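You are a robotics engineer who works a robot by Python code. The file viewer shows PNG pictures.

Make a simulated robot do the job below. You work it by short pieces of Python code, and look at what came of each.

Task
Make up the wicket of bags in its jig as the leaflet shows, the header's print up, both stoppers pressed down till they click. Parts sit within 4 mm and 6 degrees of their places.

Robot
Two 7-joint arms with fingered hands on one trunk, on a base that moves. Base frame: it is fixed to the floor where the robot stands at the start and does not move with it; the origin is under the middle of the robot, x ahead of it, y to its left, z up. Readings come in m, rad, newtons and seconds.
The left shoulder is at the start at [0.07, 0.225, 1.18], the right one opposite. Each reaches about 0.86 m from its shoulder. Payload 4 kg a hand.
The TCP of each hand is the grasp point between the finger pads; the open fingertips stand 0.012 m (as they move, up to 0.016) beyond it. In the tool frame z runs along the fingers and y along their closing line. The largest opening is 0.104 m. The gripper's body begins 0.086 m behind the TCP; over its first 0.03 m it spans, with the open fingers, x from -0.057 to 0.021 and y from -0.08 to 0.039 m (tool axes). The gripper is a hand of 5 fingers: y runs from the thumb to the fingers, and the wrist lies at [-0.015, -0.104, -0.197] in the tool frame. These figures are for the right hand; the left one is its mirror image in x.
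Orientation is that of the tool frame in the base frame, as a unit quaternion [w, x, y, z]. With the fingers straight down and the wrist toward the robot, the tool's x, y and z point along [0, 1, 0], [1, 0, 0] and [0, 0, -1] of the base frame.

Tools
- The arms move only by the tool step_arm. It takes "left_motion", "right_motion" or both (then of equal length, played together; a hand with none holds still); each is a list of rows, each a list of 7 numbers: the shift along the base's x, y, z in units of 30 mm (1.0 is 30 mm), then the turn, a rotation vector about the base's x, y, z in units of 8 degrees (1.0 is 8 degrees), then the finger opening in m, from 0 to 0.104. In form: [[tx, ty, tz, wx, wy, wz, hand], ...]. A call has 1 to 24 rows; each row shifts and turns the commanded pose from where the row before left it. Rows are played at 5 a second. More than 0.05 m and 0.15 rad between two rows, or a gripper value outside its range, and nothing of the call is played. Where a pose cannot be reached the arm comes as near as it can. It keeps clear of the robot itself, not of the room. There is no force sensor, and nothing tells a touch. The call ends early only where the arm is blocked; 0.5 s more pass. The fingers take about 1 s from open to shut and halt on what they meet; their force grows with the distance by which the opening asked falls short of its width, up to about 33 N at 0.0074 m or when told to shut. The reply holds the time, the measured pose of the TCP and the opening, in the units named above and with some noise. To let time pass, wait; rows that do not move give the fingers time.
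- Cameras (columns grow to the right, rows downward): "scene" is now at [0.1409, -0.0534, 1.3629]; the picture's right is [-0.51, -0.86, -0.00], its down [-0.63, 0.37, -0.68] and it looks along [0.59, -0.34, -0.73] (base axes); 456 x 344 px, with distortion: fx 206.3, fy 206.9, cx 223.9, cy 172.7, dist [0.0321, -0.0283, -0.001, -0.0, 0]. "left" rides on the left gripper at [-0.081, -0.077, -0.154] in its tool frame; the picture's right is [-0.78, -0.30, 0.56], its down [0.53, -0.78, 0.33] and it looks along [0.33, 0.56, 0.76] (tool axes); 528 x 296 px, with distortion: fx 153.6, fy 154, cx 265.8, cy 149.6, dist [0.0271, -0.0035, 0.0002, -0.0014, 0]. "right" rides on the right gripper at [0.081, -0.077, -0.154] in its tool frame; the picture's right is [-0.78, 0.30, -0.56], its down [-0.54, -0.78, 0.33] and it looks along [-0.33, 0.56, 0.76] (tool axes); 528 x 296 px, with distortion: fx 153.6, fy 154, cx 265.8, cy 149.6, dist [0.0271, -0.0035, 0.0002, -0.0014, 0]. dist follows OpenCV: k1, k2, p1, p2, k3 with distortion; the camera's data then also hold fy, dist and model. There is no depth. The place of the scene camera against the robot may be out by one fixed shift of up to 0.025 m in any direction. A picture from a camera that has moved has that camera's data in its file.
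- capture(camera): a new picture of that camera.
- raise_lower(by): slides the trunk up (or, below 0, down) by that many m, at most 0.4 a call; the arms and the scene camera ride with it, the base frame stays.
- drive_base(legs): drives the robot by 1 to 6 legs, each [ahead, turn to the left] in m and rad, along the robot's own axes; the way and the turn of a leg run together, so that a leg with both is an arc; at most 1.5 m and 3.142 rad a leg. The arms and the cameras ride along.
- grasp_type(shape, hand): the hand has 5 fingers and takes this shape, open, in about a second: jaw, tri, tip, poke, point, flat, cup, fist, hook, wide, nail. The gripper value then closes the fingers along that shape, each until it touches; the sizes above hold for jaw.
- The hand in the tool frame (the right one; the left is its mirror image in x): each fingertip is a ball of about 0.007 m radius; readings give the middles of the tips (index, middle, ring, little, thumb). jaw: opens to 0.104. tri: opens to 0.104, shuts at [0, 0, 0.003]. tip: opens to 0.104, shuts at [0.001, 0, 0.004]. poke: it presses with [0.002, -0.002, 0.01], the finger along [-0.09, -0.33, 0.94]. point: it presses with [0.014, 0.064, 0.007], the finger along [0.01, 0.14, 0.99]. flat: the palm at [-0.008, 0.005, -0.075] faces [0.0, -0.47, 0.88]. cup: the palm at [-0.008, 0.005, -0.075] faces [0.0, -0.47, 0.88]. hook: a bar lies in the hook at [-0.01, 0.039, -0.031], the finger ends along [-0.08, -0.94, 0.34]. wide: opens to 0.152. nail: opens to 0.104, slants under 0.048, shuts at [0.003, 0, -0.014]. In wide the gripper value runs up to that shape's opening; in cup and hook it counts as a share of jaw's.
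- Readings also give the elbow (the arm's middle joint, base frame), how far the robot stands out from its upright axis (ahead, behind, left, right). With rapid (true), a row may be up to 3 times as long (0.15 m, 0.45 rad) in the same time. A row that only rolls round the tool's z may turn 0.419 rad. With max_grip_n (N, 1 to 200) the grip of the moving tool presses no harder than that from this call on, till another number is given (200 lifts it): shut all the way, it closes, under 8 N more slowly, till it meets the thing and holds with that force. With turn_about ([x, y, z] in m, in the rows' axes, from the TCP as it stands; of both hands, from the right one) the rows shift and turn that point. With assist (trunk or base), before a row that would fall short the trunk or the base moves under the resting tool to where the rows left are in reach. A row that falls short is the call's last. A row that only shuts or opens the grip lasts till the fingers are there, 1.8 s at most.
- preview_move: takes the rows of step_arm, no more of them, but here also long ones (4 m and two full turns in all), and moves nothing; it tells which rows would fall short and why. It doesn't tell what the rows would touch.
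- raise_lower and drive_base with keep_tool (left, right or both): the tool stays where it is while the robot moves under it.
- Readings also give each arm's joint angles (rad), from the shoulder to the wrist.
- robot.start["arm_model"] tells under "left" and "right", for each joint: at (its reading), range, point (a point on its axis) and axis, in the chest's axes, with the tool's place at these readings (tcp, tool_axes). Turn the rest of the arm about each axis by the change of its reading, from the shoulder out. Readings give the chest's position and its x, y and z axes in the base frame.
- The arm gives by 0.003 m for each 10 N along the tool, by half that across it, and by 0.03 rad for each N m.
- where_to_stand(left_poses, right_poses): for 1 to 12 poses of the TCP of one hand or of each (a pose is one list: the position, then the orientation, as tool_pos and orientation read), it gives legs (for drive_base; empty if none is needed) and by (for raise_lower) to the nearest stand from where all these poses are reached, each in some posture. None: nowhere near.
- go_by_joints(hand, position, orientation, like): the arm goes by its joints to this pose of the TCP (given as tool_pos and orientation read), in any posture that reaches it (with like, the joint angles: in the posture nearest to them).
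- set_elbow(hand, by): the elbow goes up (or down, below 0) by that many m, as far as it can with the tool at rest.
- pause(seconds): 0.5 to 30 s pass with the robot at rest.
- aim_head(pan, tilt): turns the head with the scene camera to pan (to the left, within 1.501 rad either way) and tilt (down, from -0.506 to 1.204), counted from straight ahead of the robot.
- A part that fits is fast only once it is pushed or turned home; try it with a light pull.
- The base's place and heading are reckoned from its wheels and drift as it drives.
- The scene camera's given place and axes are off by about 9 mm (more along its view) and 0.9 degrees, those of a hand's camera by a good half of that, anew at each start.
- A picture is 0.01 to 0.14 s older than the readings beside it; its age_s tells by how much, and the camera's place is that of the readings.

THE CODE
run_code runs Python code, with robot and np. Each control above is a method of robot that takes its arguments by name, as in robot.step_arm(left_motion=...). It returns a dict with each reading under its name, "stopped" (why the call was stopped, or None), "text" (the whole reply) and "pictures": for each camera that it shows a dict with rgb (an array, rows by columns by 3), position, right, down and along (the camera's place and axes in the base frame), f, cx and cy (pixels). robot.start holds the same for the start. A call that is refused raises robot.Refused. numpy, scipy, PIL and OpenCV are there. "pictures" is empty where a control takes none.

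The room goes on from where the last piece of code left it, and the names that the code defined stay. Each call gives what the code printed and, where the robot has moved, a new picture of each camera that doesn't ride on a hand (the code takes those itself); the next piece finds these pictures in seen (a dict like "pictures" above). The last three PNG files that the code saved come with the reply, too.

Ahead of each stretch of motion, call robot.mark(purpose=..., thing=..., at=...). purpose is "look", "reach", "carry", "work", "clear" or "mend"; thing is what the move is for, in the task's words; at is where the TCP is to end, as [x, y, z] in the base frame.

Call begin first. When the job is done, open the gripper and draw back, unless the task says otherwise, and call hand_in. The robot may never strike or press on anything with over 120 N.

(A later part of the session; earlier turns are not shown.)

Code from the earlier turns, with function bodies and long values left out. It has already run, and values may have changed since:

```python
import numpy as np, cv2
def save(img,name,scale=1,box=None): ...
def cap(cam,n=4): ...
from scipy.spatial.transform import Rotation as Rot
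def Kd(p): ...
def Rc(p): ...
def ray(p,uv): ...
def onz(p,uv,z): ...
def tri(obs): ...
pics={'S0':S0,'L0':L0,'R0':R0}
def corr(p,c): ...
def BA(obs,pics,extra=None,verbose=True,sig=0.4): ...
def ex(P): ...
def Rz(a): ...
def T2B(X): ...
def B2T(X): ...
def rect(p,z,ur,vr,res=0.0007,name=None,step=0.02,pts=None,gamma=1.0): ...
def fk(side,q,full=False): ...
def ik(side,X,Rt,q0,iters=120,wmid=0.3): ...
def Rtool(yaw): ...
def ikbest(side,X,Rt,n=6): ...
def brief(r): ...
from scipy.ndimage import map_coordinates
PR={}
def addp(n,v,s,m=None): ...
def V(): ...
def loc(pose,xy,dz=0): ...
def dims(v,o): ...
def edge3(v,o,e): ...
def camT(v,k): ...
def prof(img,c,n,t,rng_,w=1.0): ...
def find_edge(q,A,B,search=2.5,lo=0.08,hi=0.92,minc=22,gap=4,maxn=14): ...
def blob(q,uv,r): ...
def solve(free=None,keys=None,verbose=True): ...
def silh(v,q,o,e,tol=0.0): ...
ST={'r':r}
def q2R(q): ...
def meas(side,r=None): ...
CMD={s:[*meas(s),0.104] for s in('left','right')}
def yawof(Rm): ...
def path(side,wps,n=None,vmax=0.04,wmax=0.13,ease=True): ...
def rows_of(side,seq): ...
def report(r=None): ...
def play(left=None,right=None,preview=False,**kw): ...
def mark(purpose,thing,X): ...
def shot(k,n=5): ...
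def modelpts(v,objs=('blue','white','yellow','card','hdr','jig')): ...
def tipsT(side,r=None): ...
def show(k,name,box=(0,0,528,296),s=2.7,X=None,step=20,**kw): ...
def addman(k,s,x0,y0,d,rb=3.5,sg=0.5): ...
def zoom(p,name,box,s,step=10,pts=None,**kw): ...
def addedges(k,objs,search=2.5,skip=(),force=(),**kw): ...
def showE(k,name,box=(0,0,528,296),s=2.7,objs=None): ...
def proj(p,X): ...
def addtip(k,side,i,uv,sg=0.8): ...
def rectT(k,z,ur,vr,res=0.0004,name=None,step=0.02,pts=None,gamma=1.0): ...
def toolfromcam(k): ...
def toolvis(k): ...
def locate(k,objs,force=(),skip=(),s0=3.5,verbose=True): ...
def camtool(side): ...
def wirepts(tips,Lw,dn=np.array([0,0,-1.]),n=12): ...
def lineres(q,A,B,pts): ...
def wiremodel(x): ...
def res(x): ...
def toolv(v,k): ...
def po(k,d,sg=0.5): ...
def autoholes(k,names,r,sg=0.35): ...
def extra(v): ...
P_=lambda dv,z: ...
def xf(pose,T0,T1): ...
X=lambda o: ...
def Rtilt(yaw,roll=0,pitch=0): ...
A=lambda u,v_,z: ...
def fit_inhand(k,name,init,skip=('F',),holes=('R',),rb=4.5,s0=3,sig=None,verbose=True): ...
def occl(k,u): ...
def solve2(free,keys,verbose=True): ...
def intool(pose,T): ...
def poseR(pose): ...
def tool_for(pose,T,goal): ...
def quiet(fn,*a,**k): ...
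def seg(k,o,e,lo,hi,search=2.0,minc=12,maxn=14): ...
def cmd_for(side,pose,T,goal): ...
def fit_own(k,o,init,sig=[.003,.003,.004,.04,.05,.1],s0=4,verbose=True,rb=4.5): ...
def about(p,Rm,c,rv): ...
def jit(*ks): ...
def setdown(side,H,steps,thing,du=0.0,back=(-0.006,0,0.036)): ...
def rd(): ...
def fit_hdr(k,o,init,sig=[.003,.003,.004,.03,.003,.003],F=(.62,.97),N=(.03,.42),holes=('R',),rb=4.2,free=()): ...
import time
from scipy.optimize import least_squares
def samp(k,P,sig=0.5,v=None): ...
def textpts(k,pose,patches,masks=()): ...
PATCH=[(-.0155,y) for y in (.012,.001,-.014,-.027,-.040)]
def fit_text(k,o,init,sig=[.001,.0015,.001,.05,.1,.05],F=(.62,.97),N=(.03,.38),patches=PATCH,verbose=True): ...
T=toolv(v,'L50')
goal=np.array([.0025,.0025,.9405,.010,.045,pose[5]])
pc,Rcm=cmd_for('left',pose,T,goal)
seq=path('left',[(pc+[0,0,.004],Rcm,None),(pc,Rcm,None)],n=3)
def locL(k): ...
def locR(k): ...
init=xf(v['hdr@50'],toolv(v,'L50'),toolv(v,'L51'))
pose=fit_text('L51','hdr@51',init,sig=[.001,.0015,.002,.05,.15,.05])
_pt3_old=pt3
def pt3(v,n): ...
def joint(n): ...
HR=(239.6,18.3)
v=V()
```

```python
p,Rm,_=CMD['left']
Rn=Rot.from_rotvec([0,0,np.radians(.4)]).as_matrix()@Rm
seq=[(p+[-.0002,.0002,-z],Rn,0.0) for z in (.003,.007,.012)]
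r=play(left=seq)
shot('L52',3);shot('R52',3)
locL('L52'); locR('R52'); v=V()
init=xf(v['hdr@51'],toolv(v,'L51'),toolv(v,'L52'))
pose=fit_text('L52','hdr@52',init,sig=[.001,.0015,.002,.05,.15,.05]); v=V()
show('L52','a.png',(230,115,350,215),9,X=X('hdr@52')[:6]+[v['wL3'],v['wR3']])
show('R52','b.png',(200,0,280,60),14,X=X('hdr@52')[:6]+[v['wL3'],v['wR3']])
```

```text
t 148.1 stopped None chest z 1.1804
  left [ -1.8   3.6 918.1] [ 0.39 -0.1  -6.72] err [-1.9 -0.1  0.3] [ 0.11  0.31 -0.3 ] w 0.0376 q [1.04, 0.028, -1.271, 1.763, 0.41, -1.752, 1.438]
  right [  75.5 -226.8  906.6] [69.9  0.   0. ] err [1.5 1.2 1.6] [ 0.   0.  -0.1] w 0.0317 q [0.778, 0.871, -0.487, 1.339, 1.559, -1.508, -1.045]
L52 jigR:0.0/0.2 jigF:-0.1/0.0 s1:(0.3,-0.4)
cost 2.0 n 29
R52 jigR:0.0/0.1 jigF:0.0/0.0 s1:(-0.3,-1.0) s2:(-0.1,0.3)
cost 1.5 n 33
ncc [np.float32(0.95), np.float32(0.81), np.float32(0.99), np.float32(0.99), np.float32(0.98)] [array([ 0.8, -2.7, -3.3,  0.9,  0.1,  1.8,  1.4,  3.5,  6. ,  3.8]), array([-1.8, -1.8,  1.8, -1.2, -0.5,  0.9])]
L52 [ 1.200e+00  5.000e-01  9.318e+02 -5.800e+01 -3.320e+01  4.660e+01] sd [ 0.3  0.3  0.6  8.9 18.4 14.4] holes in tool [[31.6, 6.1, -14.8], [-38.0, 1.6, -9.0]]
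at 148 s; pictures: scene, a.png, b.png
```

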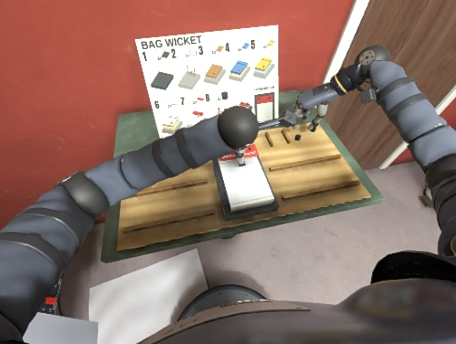

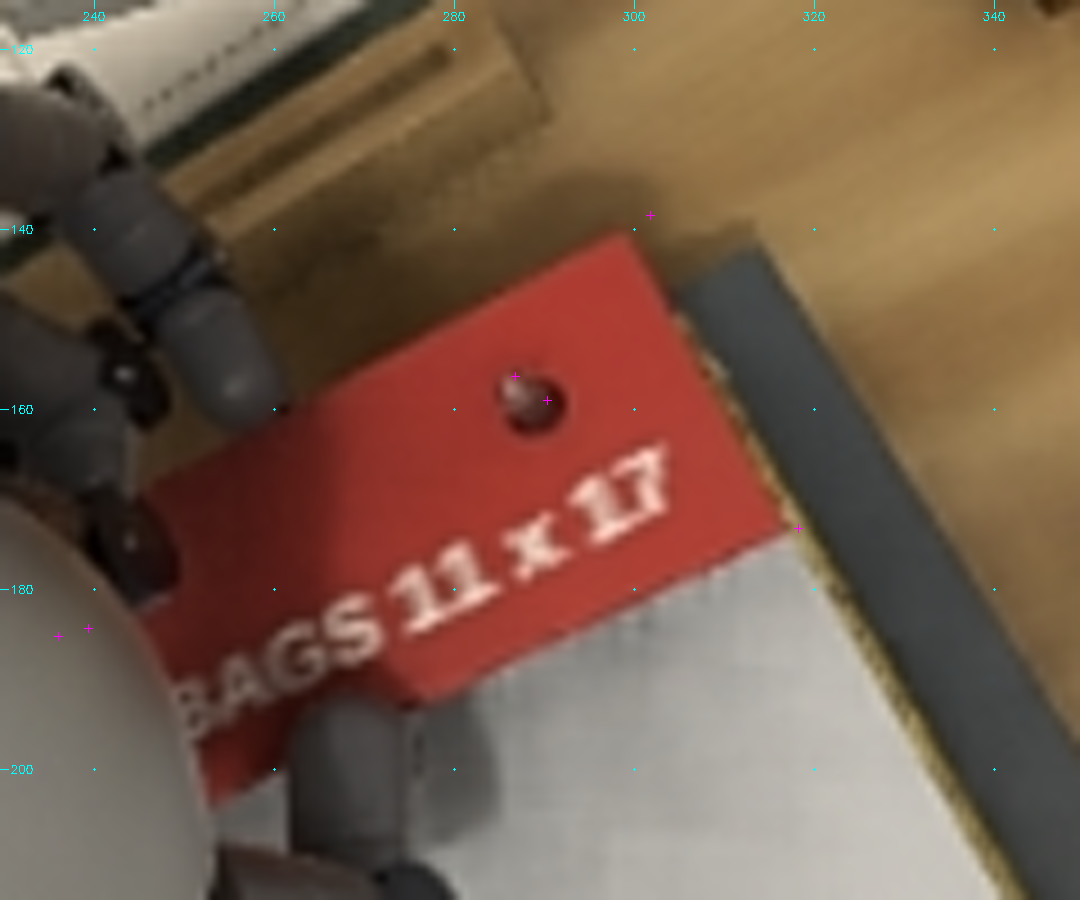

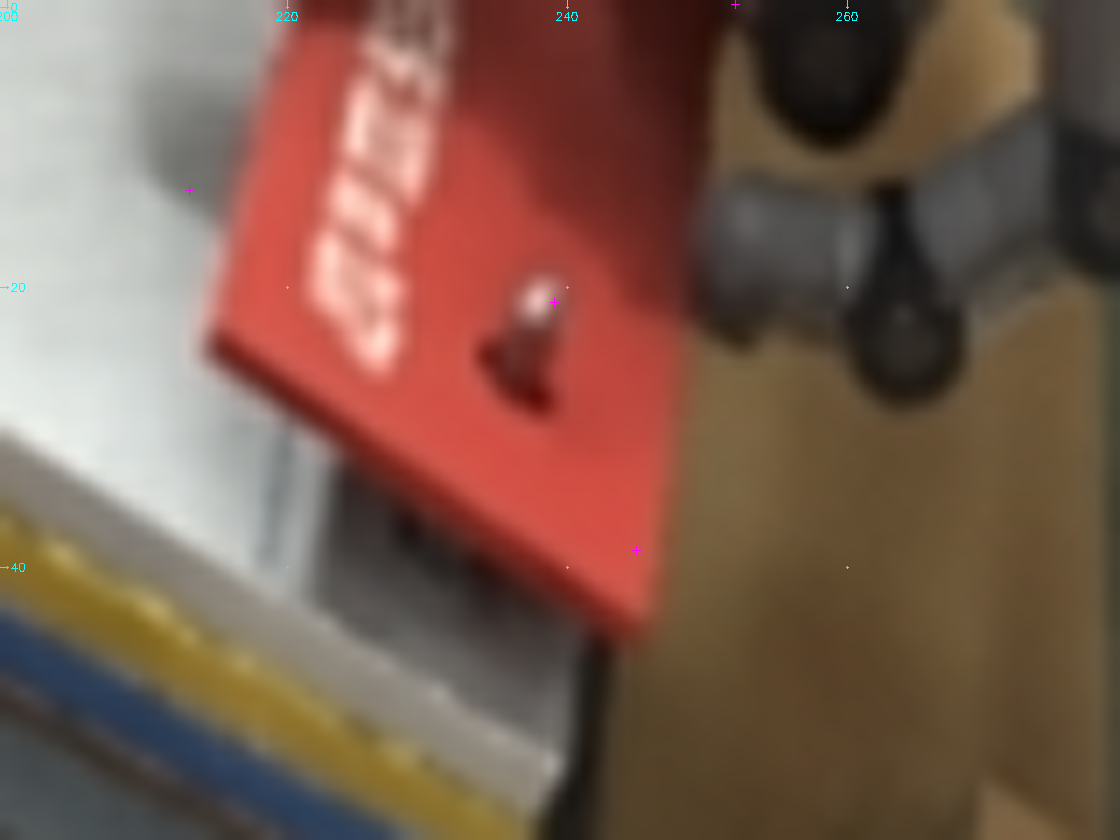

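```python
p,Rm,_=CMD['left']
seq=[(p+[0,0,-z],Rm,0.0) for z in (.005,.011,.015,.017)]
r=play(left=seq)
shot('L53',3);shot('R53',3);shot('S53',3); v=V()
init=xf(v['hdr@51'],toolv(v,'L51'),toolv(v,'L53')); addp('hdr@53',init,[.001]*3+[.05]*3); print(init)
show('L53','a.png',(230,115,350,215),9,X=X('hdr@53')[:6]+[v['wL3'],v['wR3']])
show('R53','b.png',(190,0,280,80),12,X=X('hdr@53')[:6]+[v['wL3'],v['wR3']])
show('S53','c.png',(200,120,280,180),14,X=[v['wL3'],v['wR3']])
```

```text
t 149.2 stopped None chest z 1.1804
  left [-5.000e-01  2.600e+00  9.025e+02] [ 0.39 -0.1  -6.72] err [-0.6 -1.1  1.7] [ 0.11  0.31 -0.3 ] w 0.0376 q [1.025, 0.038, -1.302, 1.747, 0.396, -1.714, 1.452]
  right [  75.4 -226.9  906.7] [69.9  0.   0. ] err [1.4 1.1 1.7] [ 0.   0.  -0.1] w 0.0317 q [0.778, 0.871, -0.487, 1.339, 1.559, -1.508, -1.045]
[0.00442152 0.00429983 0.91098776 0.00221378 0.04007469 0.00295477]
at 149 s; pictures: scene, a.png, b.png, c.png
```

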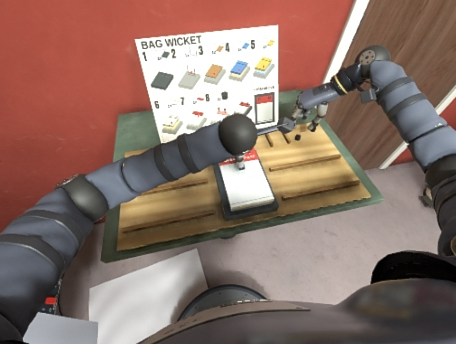

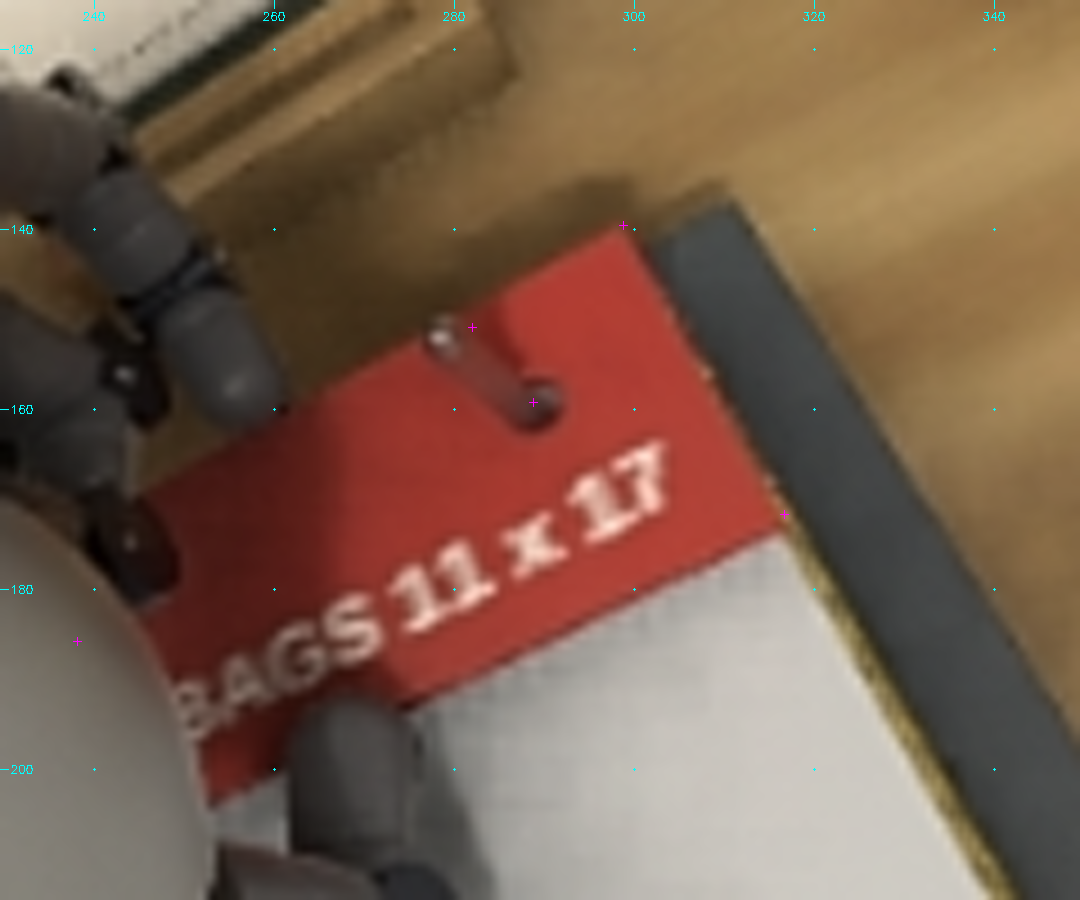

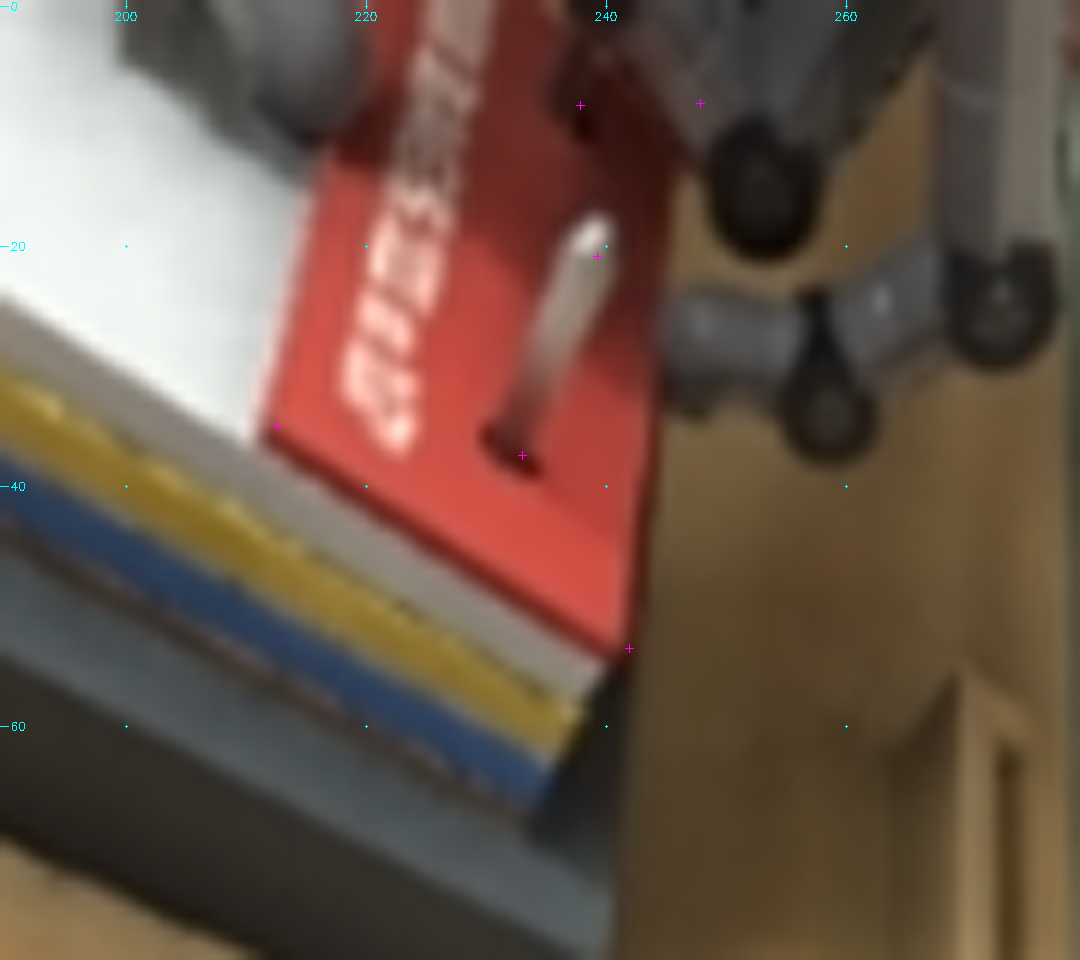

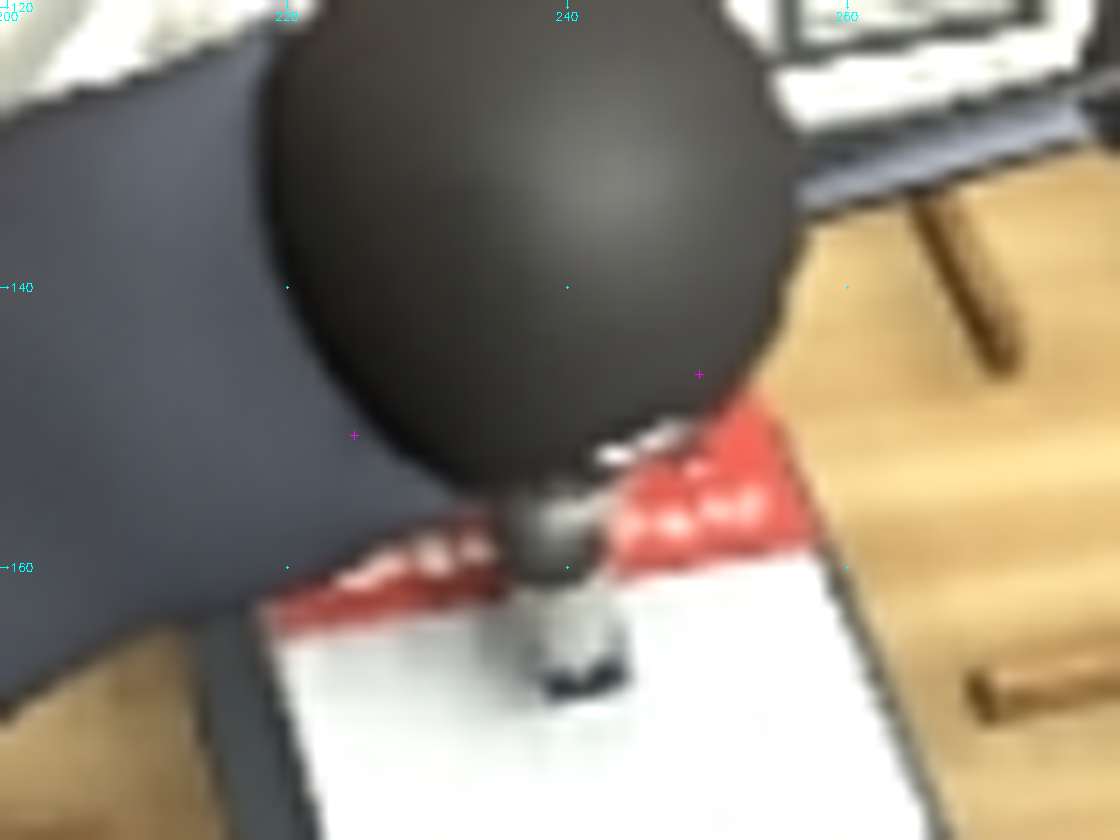

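```python
v=V()
def cyl(c,r,h):
    a=np.linspace(0,2*np.pi,12,endpoint=False)
    return [np.array(c[:3])+[r*np.cos(t),r*np.sin(t),z] for z in(-h/2,h/2) for t in a]
show('R50','a.png',(232,168,268,200),30,X=[v['s1'][:3]],gain=3)
show('R50','b.png',(247,221,283,253),30,X=[v['s2'][:3]],gain=3)
show('L50','c.png',(387,60,423,92),30,X=[v['s1'][:3]],gain=3)
print(v['s1'],v['s2'])
```

```text
[ 0.0764325  -0.2288075   0.85748384] [ 0.10384361 -0.29806428  0.85705924]
at 149 s; pictures: a.png, b.png, c.png
```

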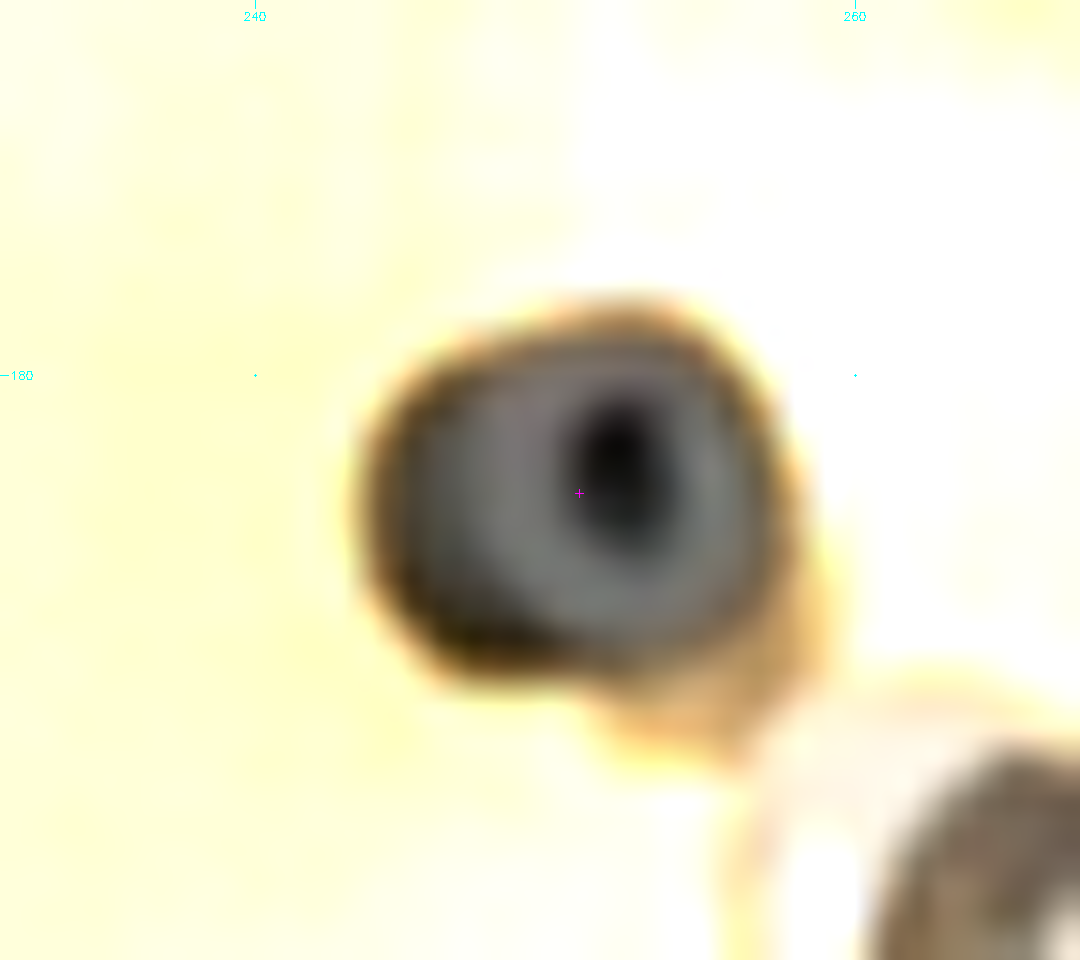

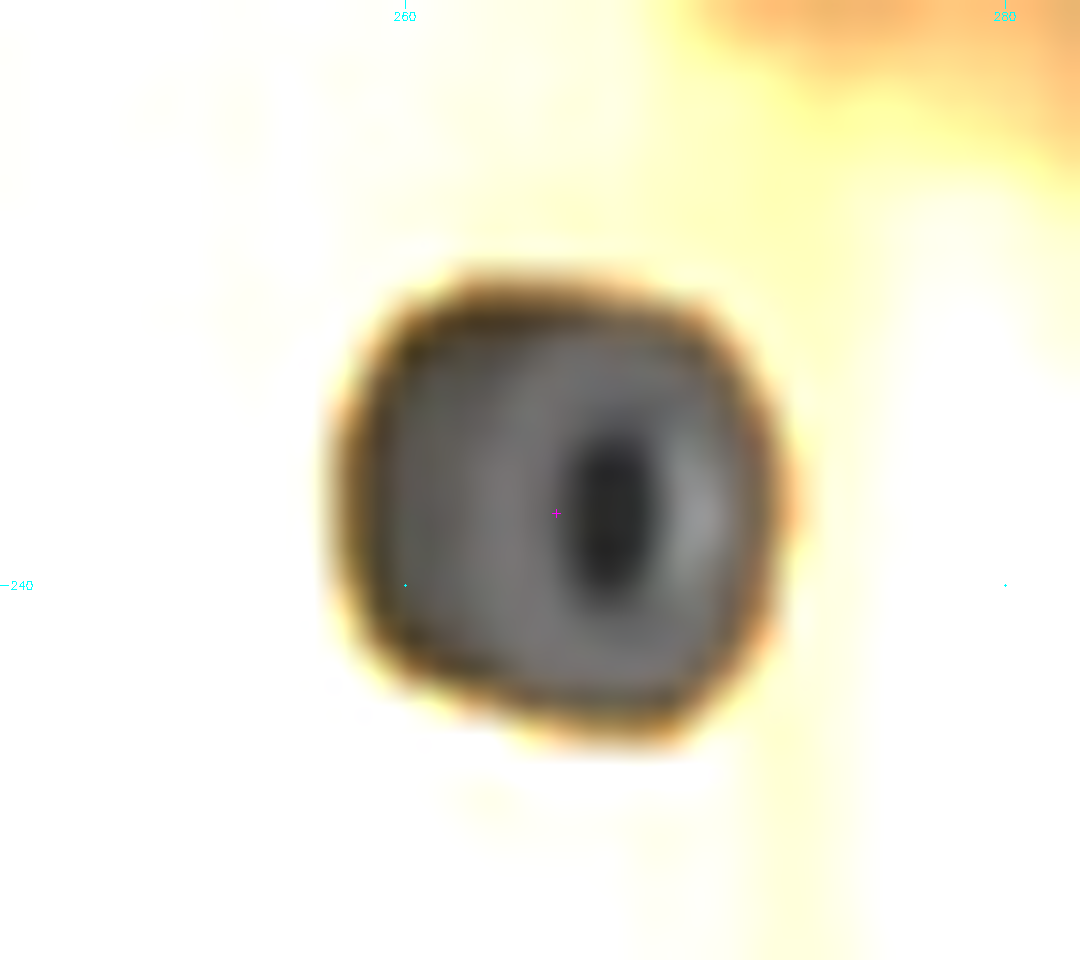

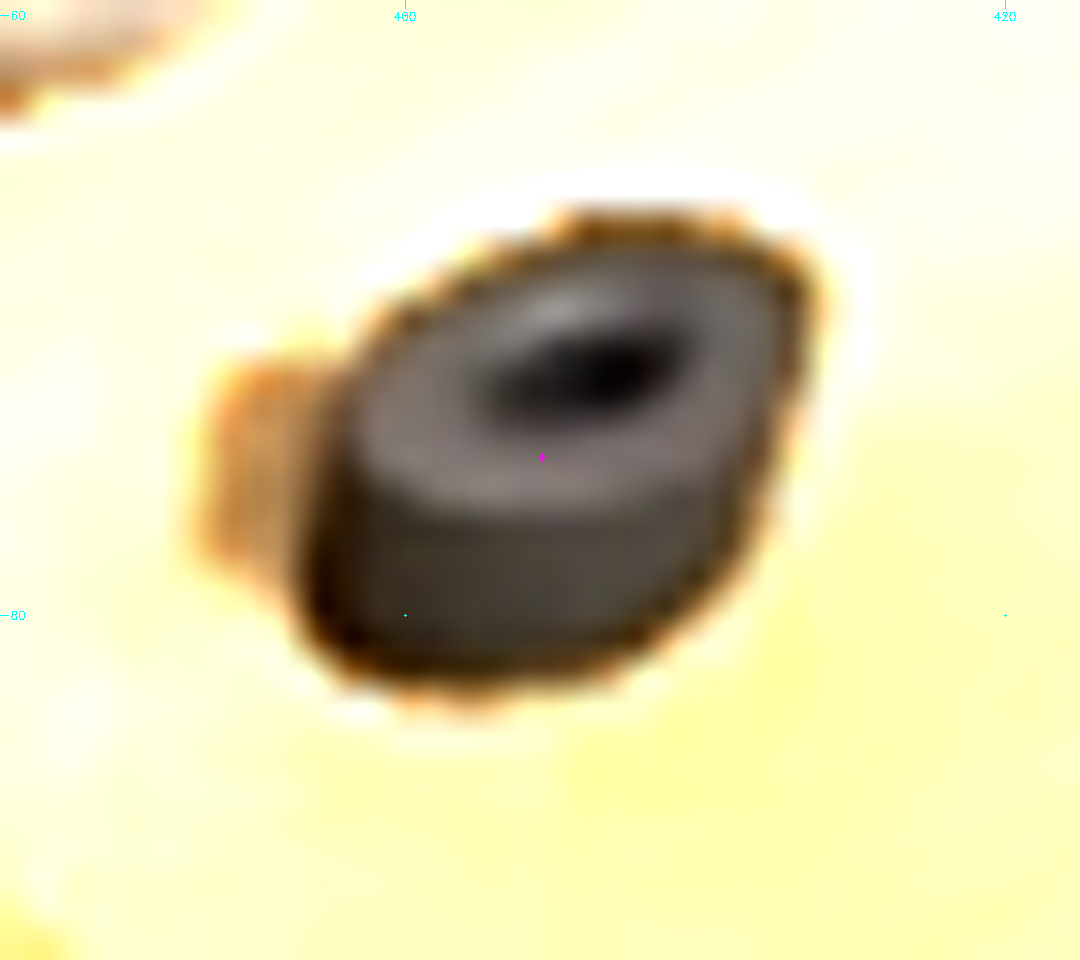

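```python
from scipy.spatial import ConvexHull
def outline(k,c,angs=None,rmax=13,minc=15,inner=3):
    img=pics[k]['rgb'].astype(np.float32).mean(-1); out=[]
    for a in (np.arange(0,360,12) if angs is None else angs):
        d=np.array([np.cos(np.radians(a)),np.sin(np.radians(a))]); t=np.arange(inner,rmax,.1); P=np.array(c)+t[:,None]*d
        s=map_coordinates(img,[P[:,1],P[:,0]],order=3,mode='nearest'); g=np.gradient(s,.1)
        i=np.argmax(g)
        if g[i]>minc and 0<i<len(t)-1: out.append(P[i])
    return np.array(out)
def cylpts(c,r,h,tilt=(0,0),n=48):
    a=np.linspace(0,2*np.pi,n,endpoint=False); Rm=Rot.from_rotvec([tilt[0],tilt[1],0]).as_matrix()
    return np.array([[r*np.cos(t),r*np.sin(t),z] for z in(-h/2,h/2) for t in a])@Rm.T+np.array(c[:3])
def silres(q,pts,c,r,h,tilt=(0,0)):
    H=ConvexHull(proj(q,cylpts(c,r,h,tilt))).equations
    return (pts@H[:,:2].T+H[:,2]).max(1)
v=V(); qR=camT(v,'R50'); qL=camT(v,'L50')
o1=outline('R50',(250.6,184),np.r_[np.arange(90,361,12)]); o2=outline('R50',(265,237.5)); o3=outline('L50',(405,74.5),np.r_[np.arange(-140,150,12)])
def res(x):
    c1,c2,r,h=x[:3],np.r_[x[3:5],x[2]],x[5],x[6]
    up=np.array([0,0,h/2])
    return np.r_[silres(qR,o1,c1,r,h)/.25,silres(qR,o2,c2,r,h)/.25,silres(qL,o3+x[7:9],c1,r,h)/.25,x[7:9]/.5,
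      (proj(qR,c1+up)[0]-(252.2,183.2))/.5,(proj(qR,c2+up)[0]-(266.9,237.9))/.5,(proj(qL,c1+up)[0]-x[7:9]-(405.9,72.1))/.5]
s=least_squares(res,np.r_[v['s1'],v['s2'][:2],.008,.012,0,0],x_scale=[.001]*7+[1,1],loss='soft_l1')
print(np.round(s.x[:7]*1000,2),s.x[7:],np.round(np.sqrt(np.diag(np.linalg.inv(s.jac.T@s.jac)))*1000,2)[:7],np.round(s.fun[-6:],1),s.fun.std())
SX=s.x.copy(); print(toolv(v,'R50'), ST['r']['right_fingertips'])
```

```text
[  76.25 -228.96  857.32  103.8  -297.64    8.79   12.58] [ 0.02340523 -0.06830185] [0.4  0.17 0.7  0.49 0.12 0.09 0.34] [ 1.2  0.4  1.7 -0.3 -0.3 -1. ] 0.5469618453191799
(array([ 0.07512635, -0.22842736,  0.90586434]), array([[-9.38847642e-01,  3.44327880e-01, -1.84817604e-03],
       [ 3.44331888e-01,  9.38844144e-01, -2.68781544e-03],
       [ 8.09659464e-04, -3.15983513e-03, -9.99994680e-01]])) [[-0.0001, 0.0219, 0.0041], [-0.0086, -0.0044, -0.0471], [-0.0252, -0.0073, -0.0549], [-0.0372, -0.0085, -0.0617], [0.0003, -0.0233, 0.0031]]
at 149 s; pictures: none, as the robot has not moved
```

```python
p,Rm,_=CMD['left']
mark('clear','header',A(.02,.185,.965))
r=play(left=[(p,Rm,0.048),(p+[0,0,.003],Rm,0.048)],max_grip_n=200)
mark('reach','stopper',A(.0765,-.2284,.8645))
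sl=path('left',[(A(0,.006,.935),None,0.048),(A(.004,.05,.962),Rtilt(-4,-4),0.048),(A(.02,.185,.965),Rtool(-25),0.048)],vmax=0.03)
sr=path('right',[(A(.0754,-.228,.8640),Rtool(70),0.030)],n=len(sl))
print(len(sl))
r=play(left=sl,right=sr)
print(r['right_fingertips']); print(np.round(tipsT('right')*1000,1))
shot('L54');shot('R54');shot('S54'); v=V()
show('R54','a.png',(220,140,320,230),11,X=list(cylpts(SX[:3],SX[5],SX[6],n=8))+list(tipsT('right')))
show('L54','b.png',(200,0,528,230),4,X=[v['wL3'],v['wR3']])
show('S54','c.png',(190,125,300,230),10,X=[v['wL3'],v['wR3']])
```

```text
t 150.7 stopped None chest z 1.1803
  left [ -1.3   2.6 904.4] [ 0.39 -0.1  -6.72] err [-1.5 -1.1  0.6] [ 0.11  0.31 -0.3 ] w 0.0482 q [1.028, 0.035, -1.297, 1.747, 0.4, -1.721, 1.45]
  right [  75.5 -226.8  906.6] [69.9  0.   0. ] err [1.5 1.2 1.6] [ 0.   0.  -0.1] w 0.0317 q [0.778, 0.871, -0.487, 1.339, 1.559, -1.508, -1.045]
9
t 153.0 stopped None chest z 1.1793
  left [ 18.1 185.9 964.6] [-25.19  -0.13   0.32] err [-1.9  0.9 -0.4] [ 0.23 -0.26 -0.19] w 0.0482 q [1.208, 0.661, -1.213, 2.086, 0.874, -1.412, 0.888]
  right [  76.5 -225.8  865.2] [69.9  0.   0. ] err [1.1 2.2 1.2] [ 0.   0.  -0.1] w 0.0307 q [0.721, 0.845, -0.496, 1.302, 1.538, -1.445, -1.103]
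[[-0.0001, 0.0219, 0.0041], [-0.0086, -0.0044, -0.0471], [-0.0252, -0.0073, -0.0549], [-0.0372, -0.0085, -0.0617], [-0.0003, -0.0227, 0.0031]]
[[  84.1 -205.2  861.1]
 [  83.1 -232.9  912.3]
 [  97.7 -241.3  920.1]
 [ 108.5 -246.5  926.9]
 [  69.  -247.2  862.1]]
at 153 s; pictures: scene, a.png, b.png, c.png
```

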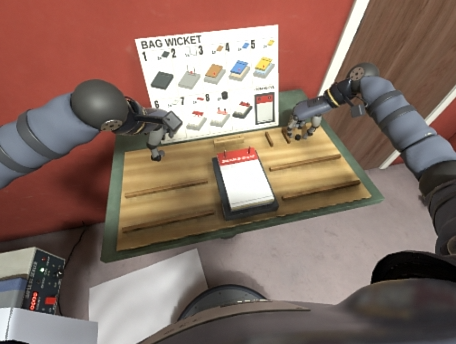

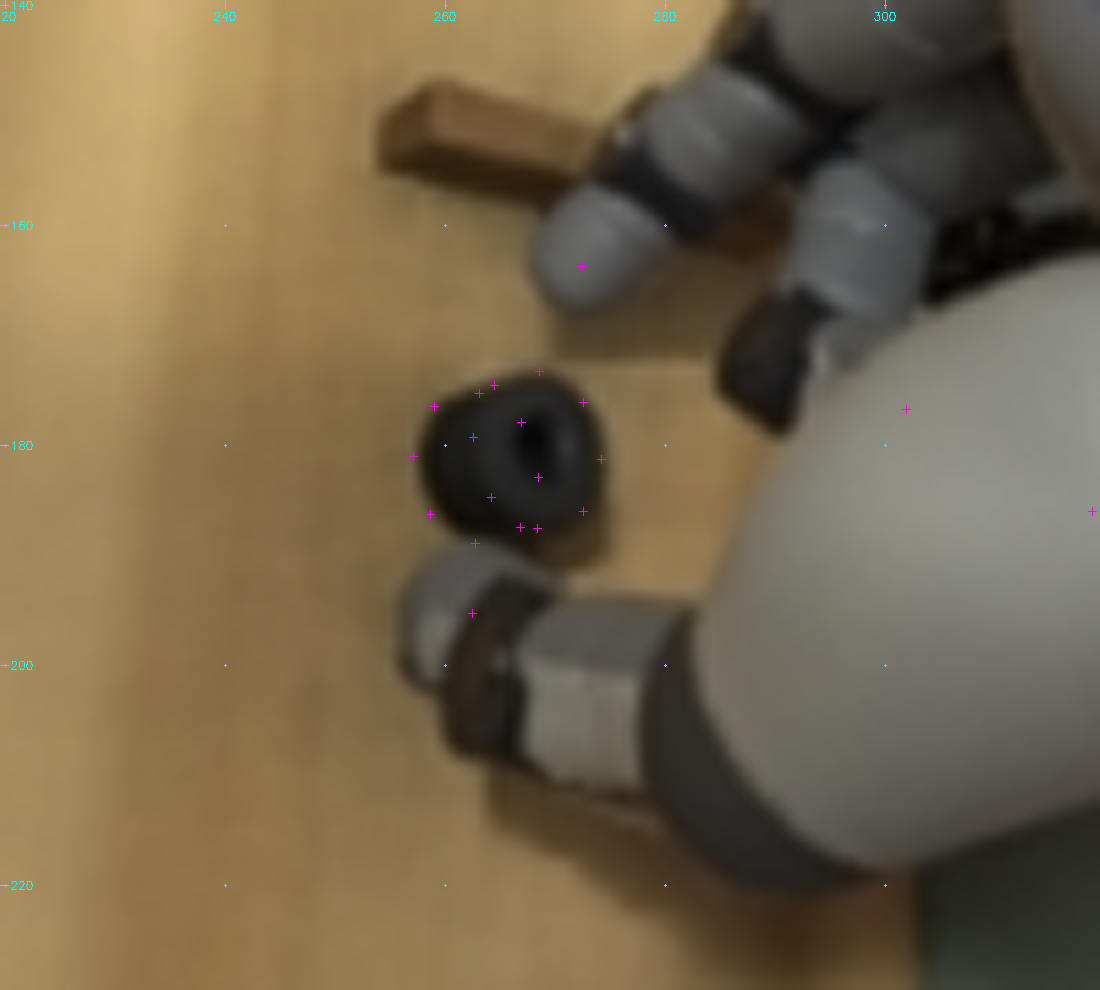

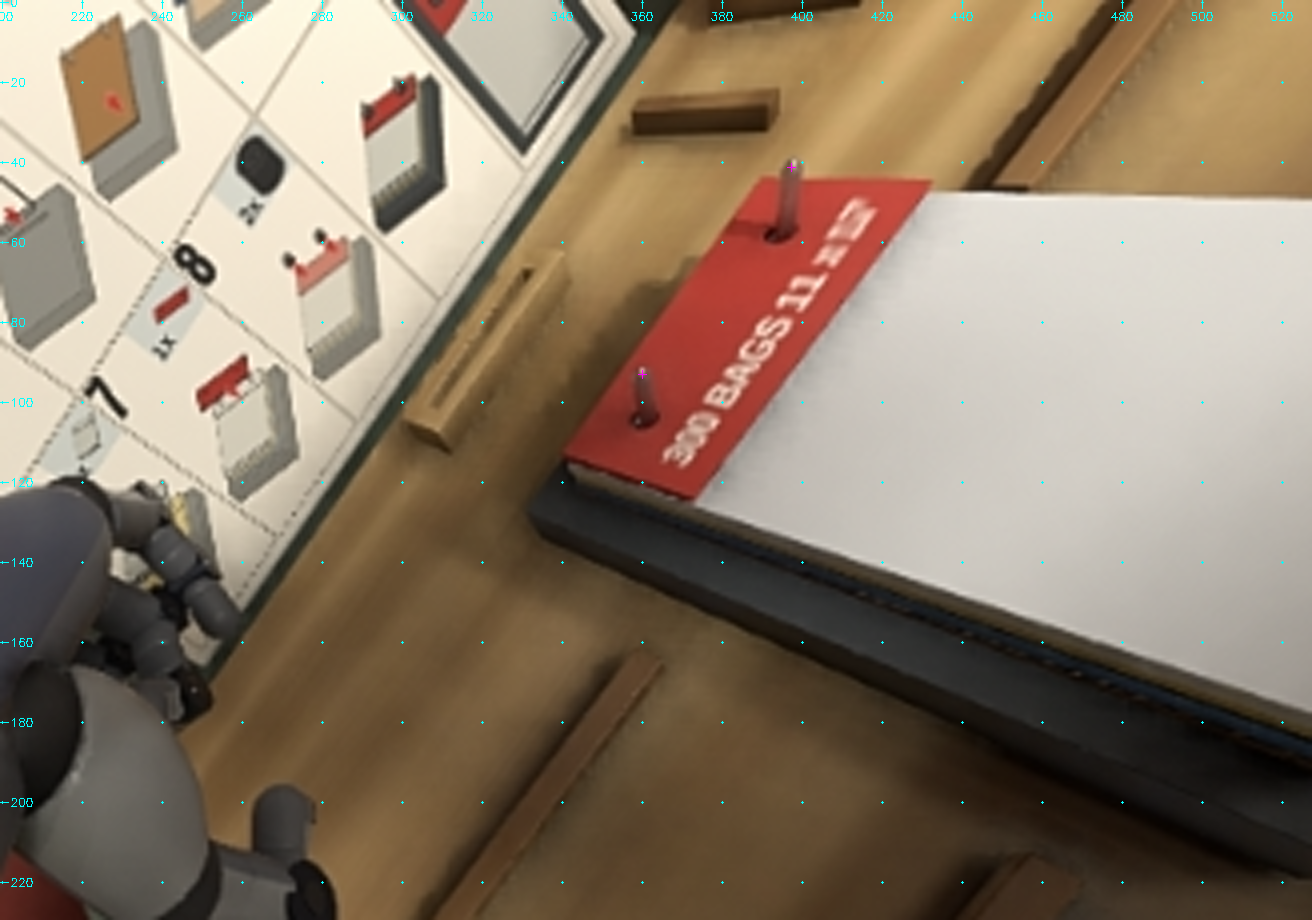

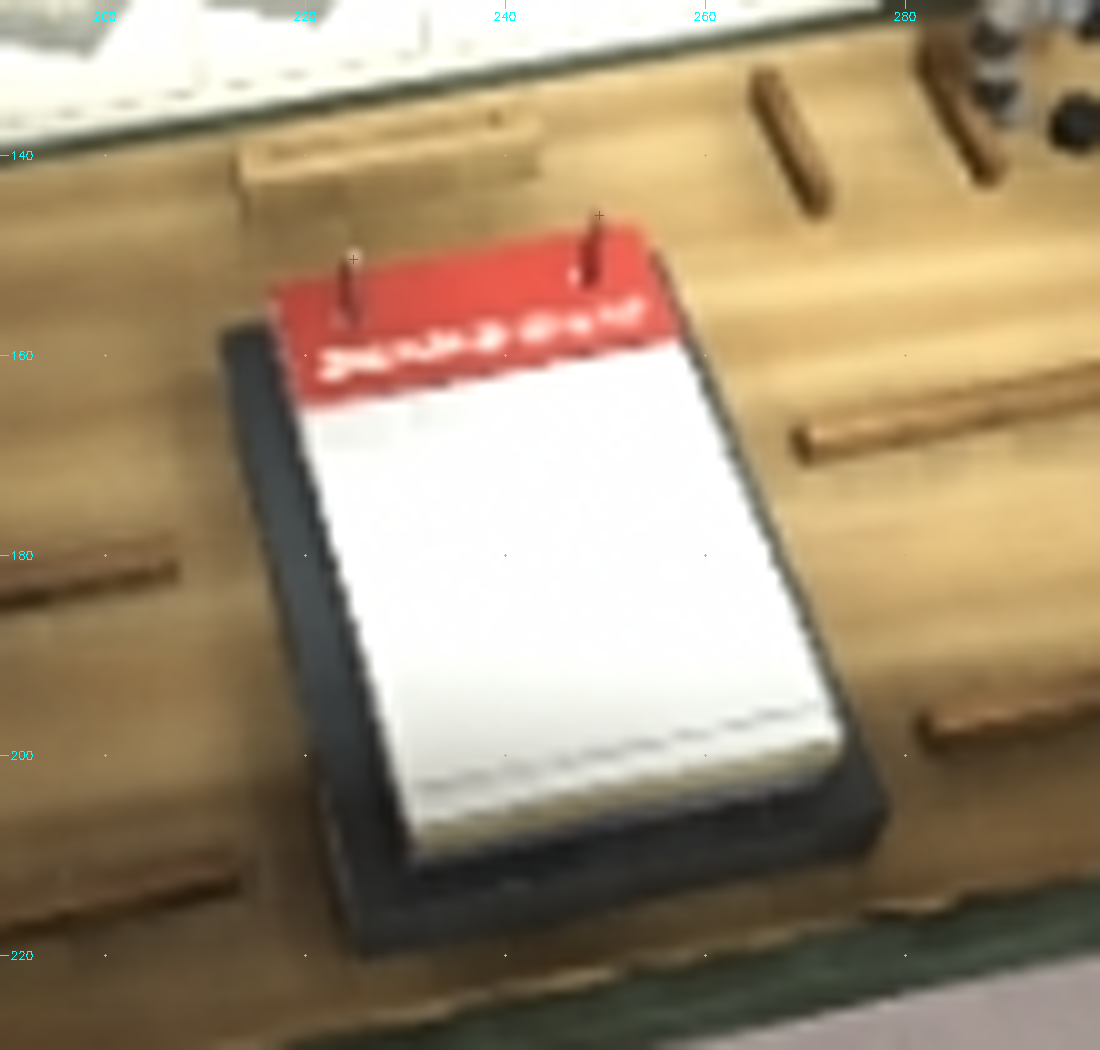

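```python
RS,HS=SX[5],SX[6]
def fitstop(k,c0,angs,zsig=.0005,hole=None,rmax=13):
    v=V(); q=camT(v,k); o=outline(k,proj(q,c0)[0],angs,rmax=rmax)
    def res(x):
        rr=np.r_[silres(q,o,x,RS,HS)/.25,(x[2]-c0[2])/zsig]
        return rr
    s=least_squares(res,np.array(c0),x_scale=[.001]*3,loss='soft_l1'); T=toolv(v,k)
    print(k,len(o),'stopper',np.round(s.x*1000,1),'tool',np.round(T[0]*1000,1),'in tool',np.round((s.x-T[0])@T[1]*1000,1),'rms',np.round(s.fun.std(),2)); return s.x
c=fitstop('R54',SX[:3],np.arange(130,380,10),.001)
T=toolv(V(),'R54'); ft=np.array(ST['r']['right_fingertips']); print((ft[0]+ft[4])/2)
```

```text
R54 25 stopper [  76.9 -228.8  857.3] tool [  75.6 -225.9  865.8] in tool [-2.2 -2.2  8.4] rms 0.41
[-0.0002 -0.0004  0.0036]
at 153 s; pictures: none, as the robot has not moved
```

```python
p,Rm,_=CMD['right']
p1=p+Rm@np.array([-.0017,-.0020,.0016])
r=play(right=[(p1,Rm,0.028),(p1,Rm,0.028)]+[(p1,Rm,0.0)]*4,max_grip_n=6)
print(r['right_fingertips']); print(np.round(tipsT('right')*1000,1))
time.sleep(.4)
shot('R55'); 
show('R55','a.png',(235,145,305,215),15,X=list(cylpts(c,RS,HS,n=8))+list(tipsT('right')),gain=1.5)
```

```text
t 155.4 stopped None chest z 1.1793
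  left [ 18.2 185.6 964.7] [-25.04  -0.03   0.36] err [-1.8  0.6 -0.3] [ 0.31 -0.18 -0.04] w 0.0482 q [1.21, 0.66, -1.213, 2.084, 0.873, -1.414, 0.89]
  right [  76.3 -227.7  864.1] [69.9  0.   0. ] err [0.  2.7 1.7] [ 0.   0.  -0.1] w 0.0114 q [0.724, 0.843, -0.496, 1.288, 1.538, -1.447, -1.114]
[[0.0009, 0.0138, 0.0034], [-0.0079, -0.0034, -0.057], [-0.0243, -0.007, -0.0644], [-0.0357, -0.0069, -0.0696], [-0.0001, -0.0147, 0.0035]]
[[  80.2 -214.5  860.7]
 [  82.6 -233.6  921.1]
 [  96.7 -242.7  928.5]
 [ 107.5 -246.5  933.7]
 [  71.4 -241.6  860.6]]
at 155 s; pictures: scene, a.png
```

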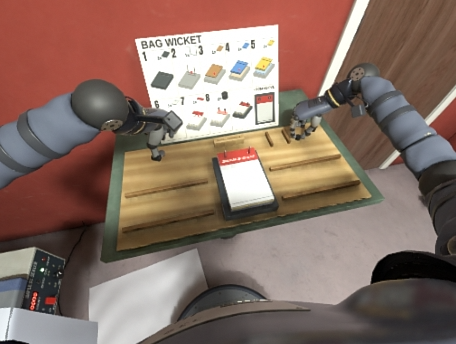

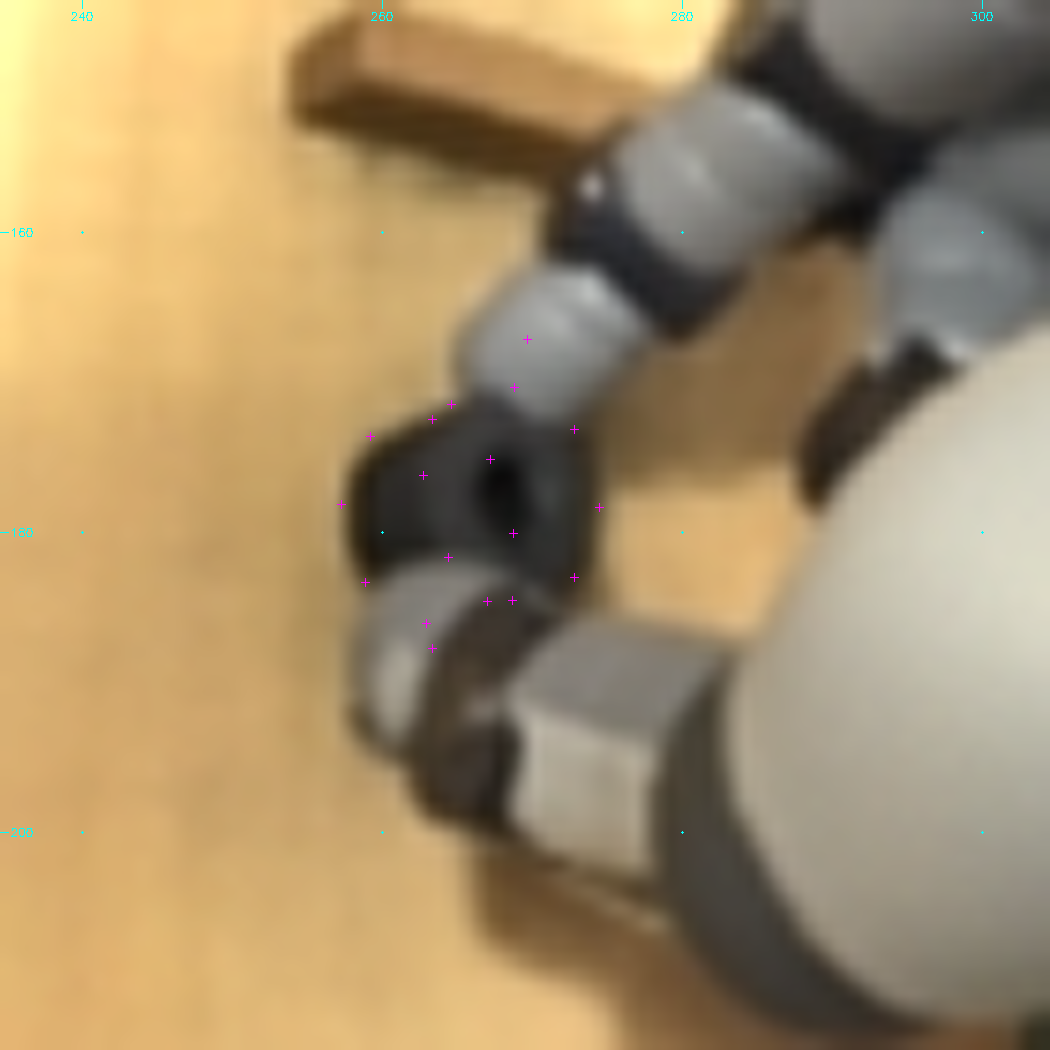

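```python
mark('carry','stopper',A(.002,.0374,.923))
p,Rm,_=CMD['right']
seq=[(p+[0,0,.005],Rm,0.0)]+[]
CMD_=CMD['right']; CMD['right']=[seq[0][0],Rm,0.0]
seq+=path('right',[(A(.074,-.222,.900),None,None),(A(.045,-.12,.962),Rtool(67),None),(A(.008,.010,.968),Rtool(62),None),(A(.0010,.0358,.958),Rtool(62),None)],vmax=0.03)
CMD['right']=CMD_
print(len(seq)); play(right=seq,preview=True)
```

```text
13
every row is in reach
right fingertips at the last pose, as now bent (base frame): [[0.638, -0.26, 0.955], [0.632, -0.278, 1.016], [0.64, -0.293, 1.023], [0.648, -0.301, 1.028], [0.618, -0.28, 0.956]]
at 155 s; pictures: scene
```

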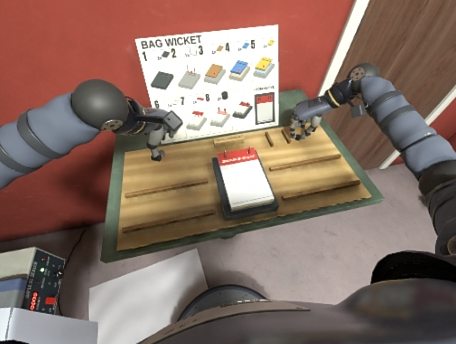

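```python
r=play(right=seq)
print(r['right_fingertips']); print(np.round(tipsT('right')*1000,1))
shot('R56');shot('L56'); v=V()
T55=toolv(v,'R55'); T=toolv(v,'R56'); cin=(c-T55[0])@T55[1]; c56=T[0]+T[1]@cin; print(cin,c56)
show('R56','a.png',(215,135,315,235),11,X=list(cylpts(c56,RS,HS,n=8))+[v['wL3'],v['wR3']],gain=1.3)
show('L56','b.png',(320,30,430,130),10,X=list(cylpts(c56,RS,HS,n=8))+[v['wL3'],v['wR3']],gain=1.3)
show('R56','c.png',X=[v['wL3'],v['wR3']])
```

```text
t 158.5 stopped None chest z 1.1811
  left [ 18.3 185.5 964.7] [-25.04  -0.13   0.32] err [-1.7  0.5 -0.3] [ 0.23 -0.26 -0.04] w 0.0482 q [1.208, 0.66, -1.213, 2.084, 0.871, -1.412, 0.89]
  right [6.000e-01 3.690e+01 9.587e+02] [6.203e+01 2.600e-01 1.000e-02] err [-0.4  1.1  0.7] [-0.22  0.13  0.03] w 0.0107 q [0.848, 0.604, -0.723, 1.984, 1.175, -1.463, -0.075]
[[0.0013, 0.0123, 0.0038], [-0.0082, -0.0028, -0.0572], [-0.025, -0.0041, -0.0651], [-0.0371, -0.0059, -0.0702], [0.0016, -0.0151, 0.0028]]
[[   5.2   48.3  954.8]
 [   6.7   30.8 1015.9]
 [  20.9   21.8 1023.8]
 [  30.8   14.5 1028.9]
 [  -7.9   24.3  956. ]]
[ 5.20264406e-04 -2.74397181e-05  6.37377491e-03] [5.22014324e-04 3.58569344e-02 9.51600827e-01]
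at 158 s; pictures: scene, a.png, b.png, c.png
```

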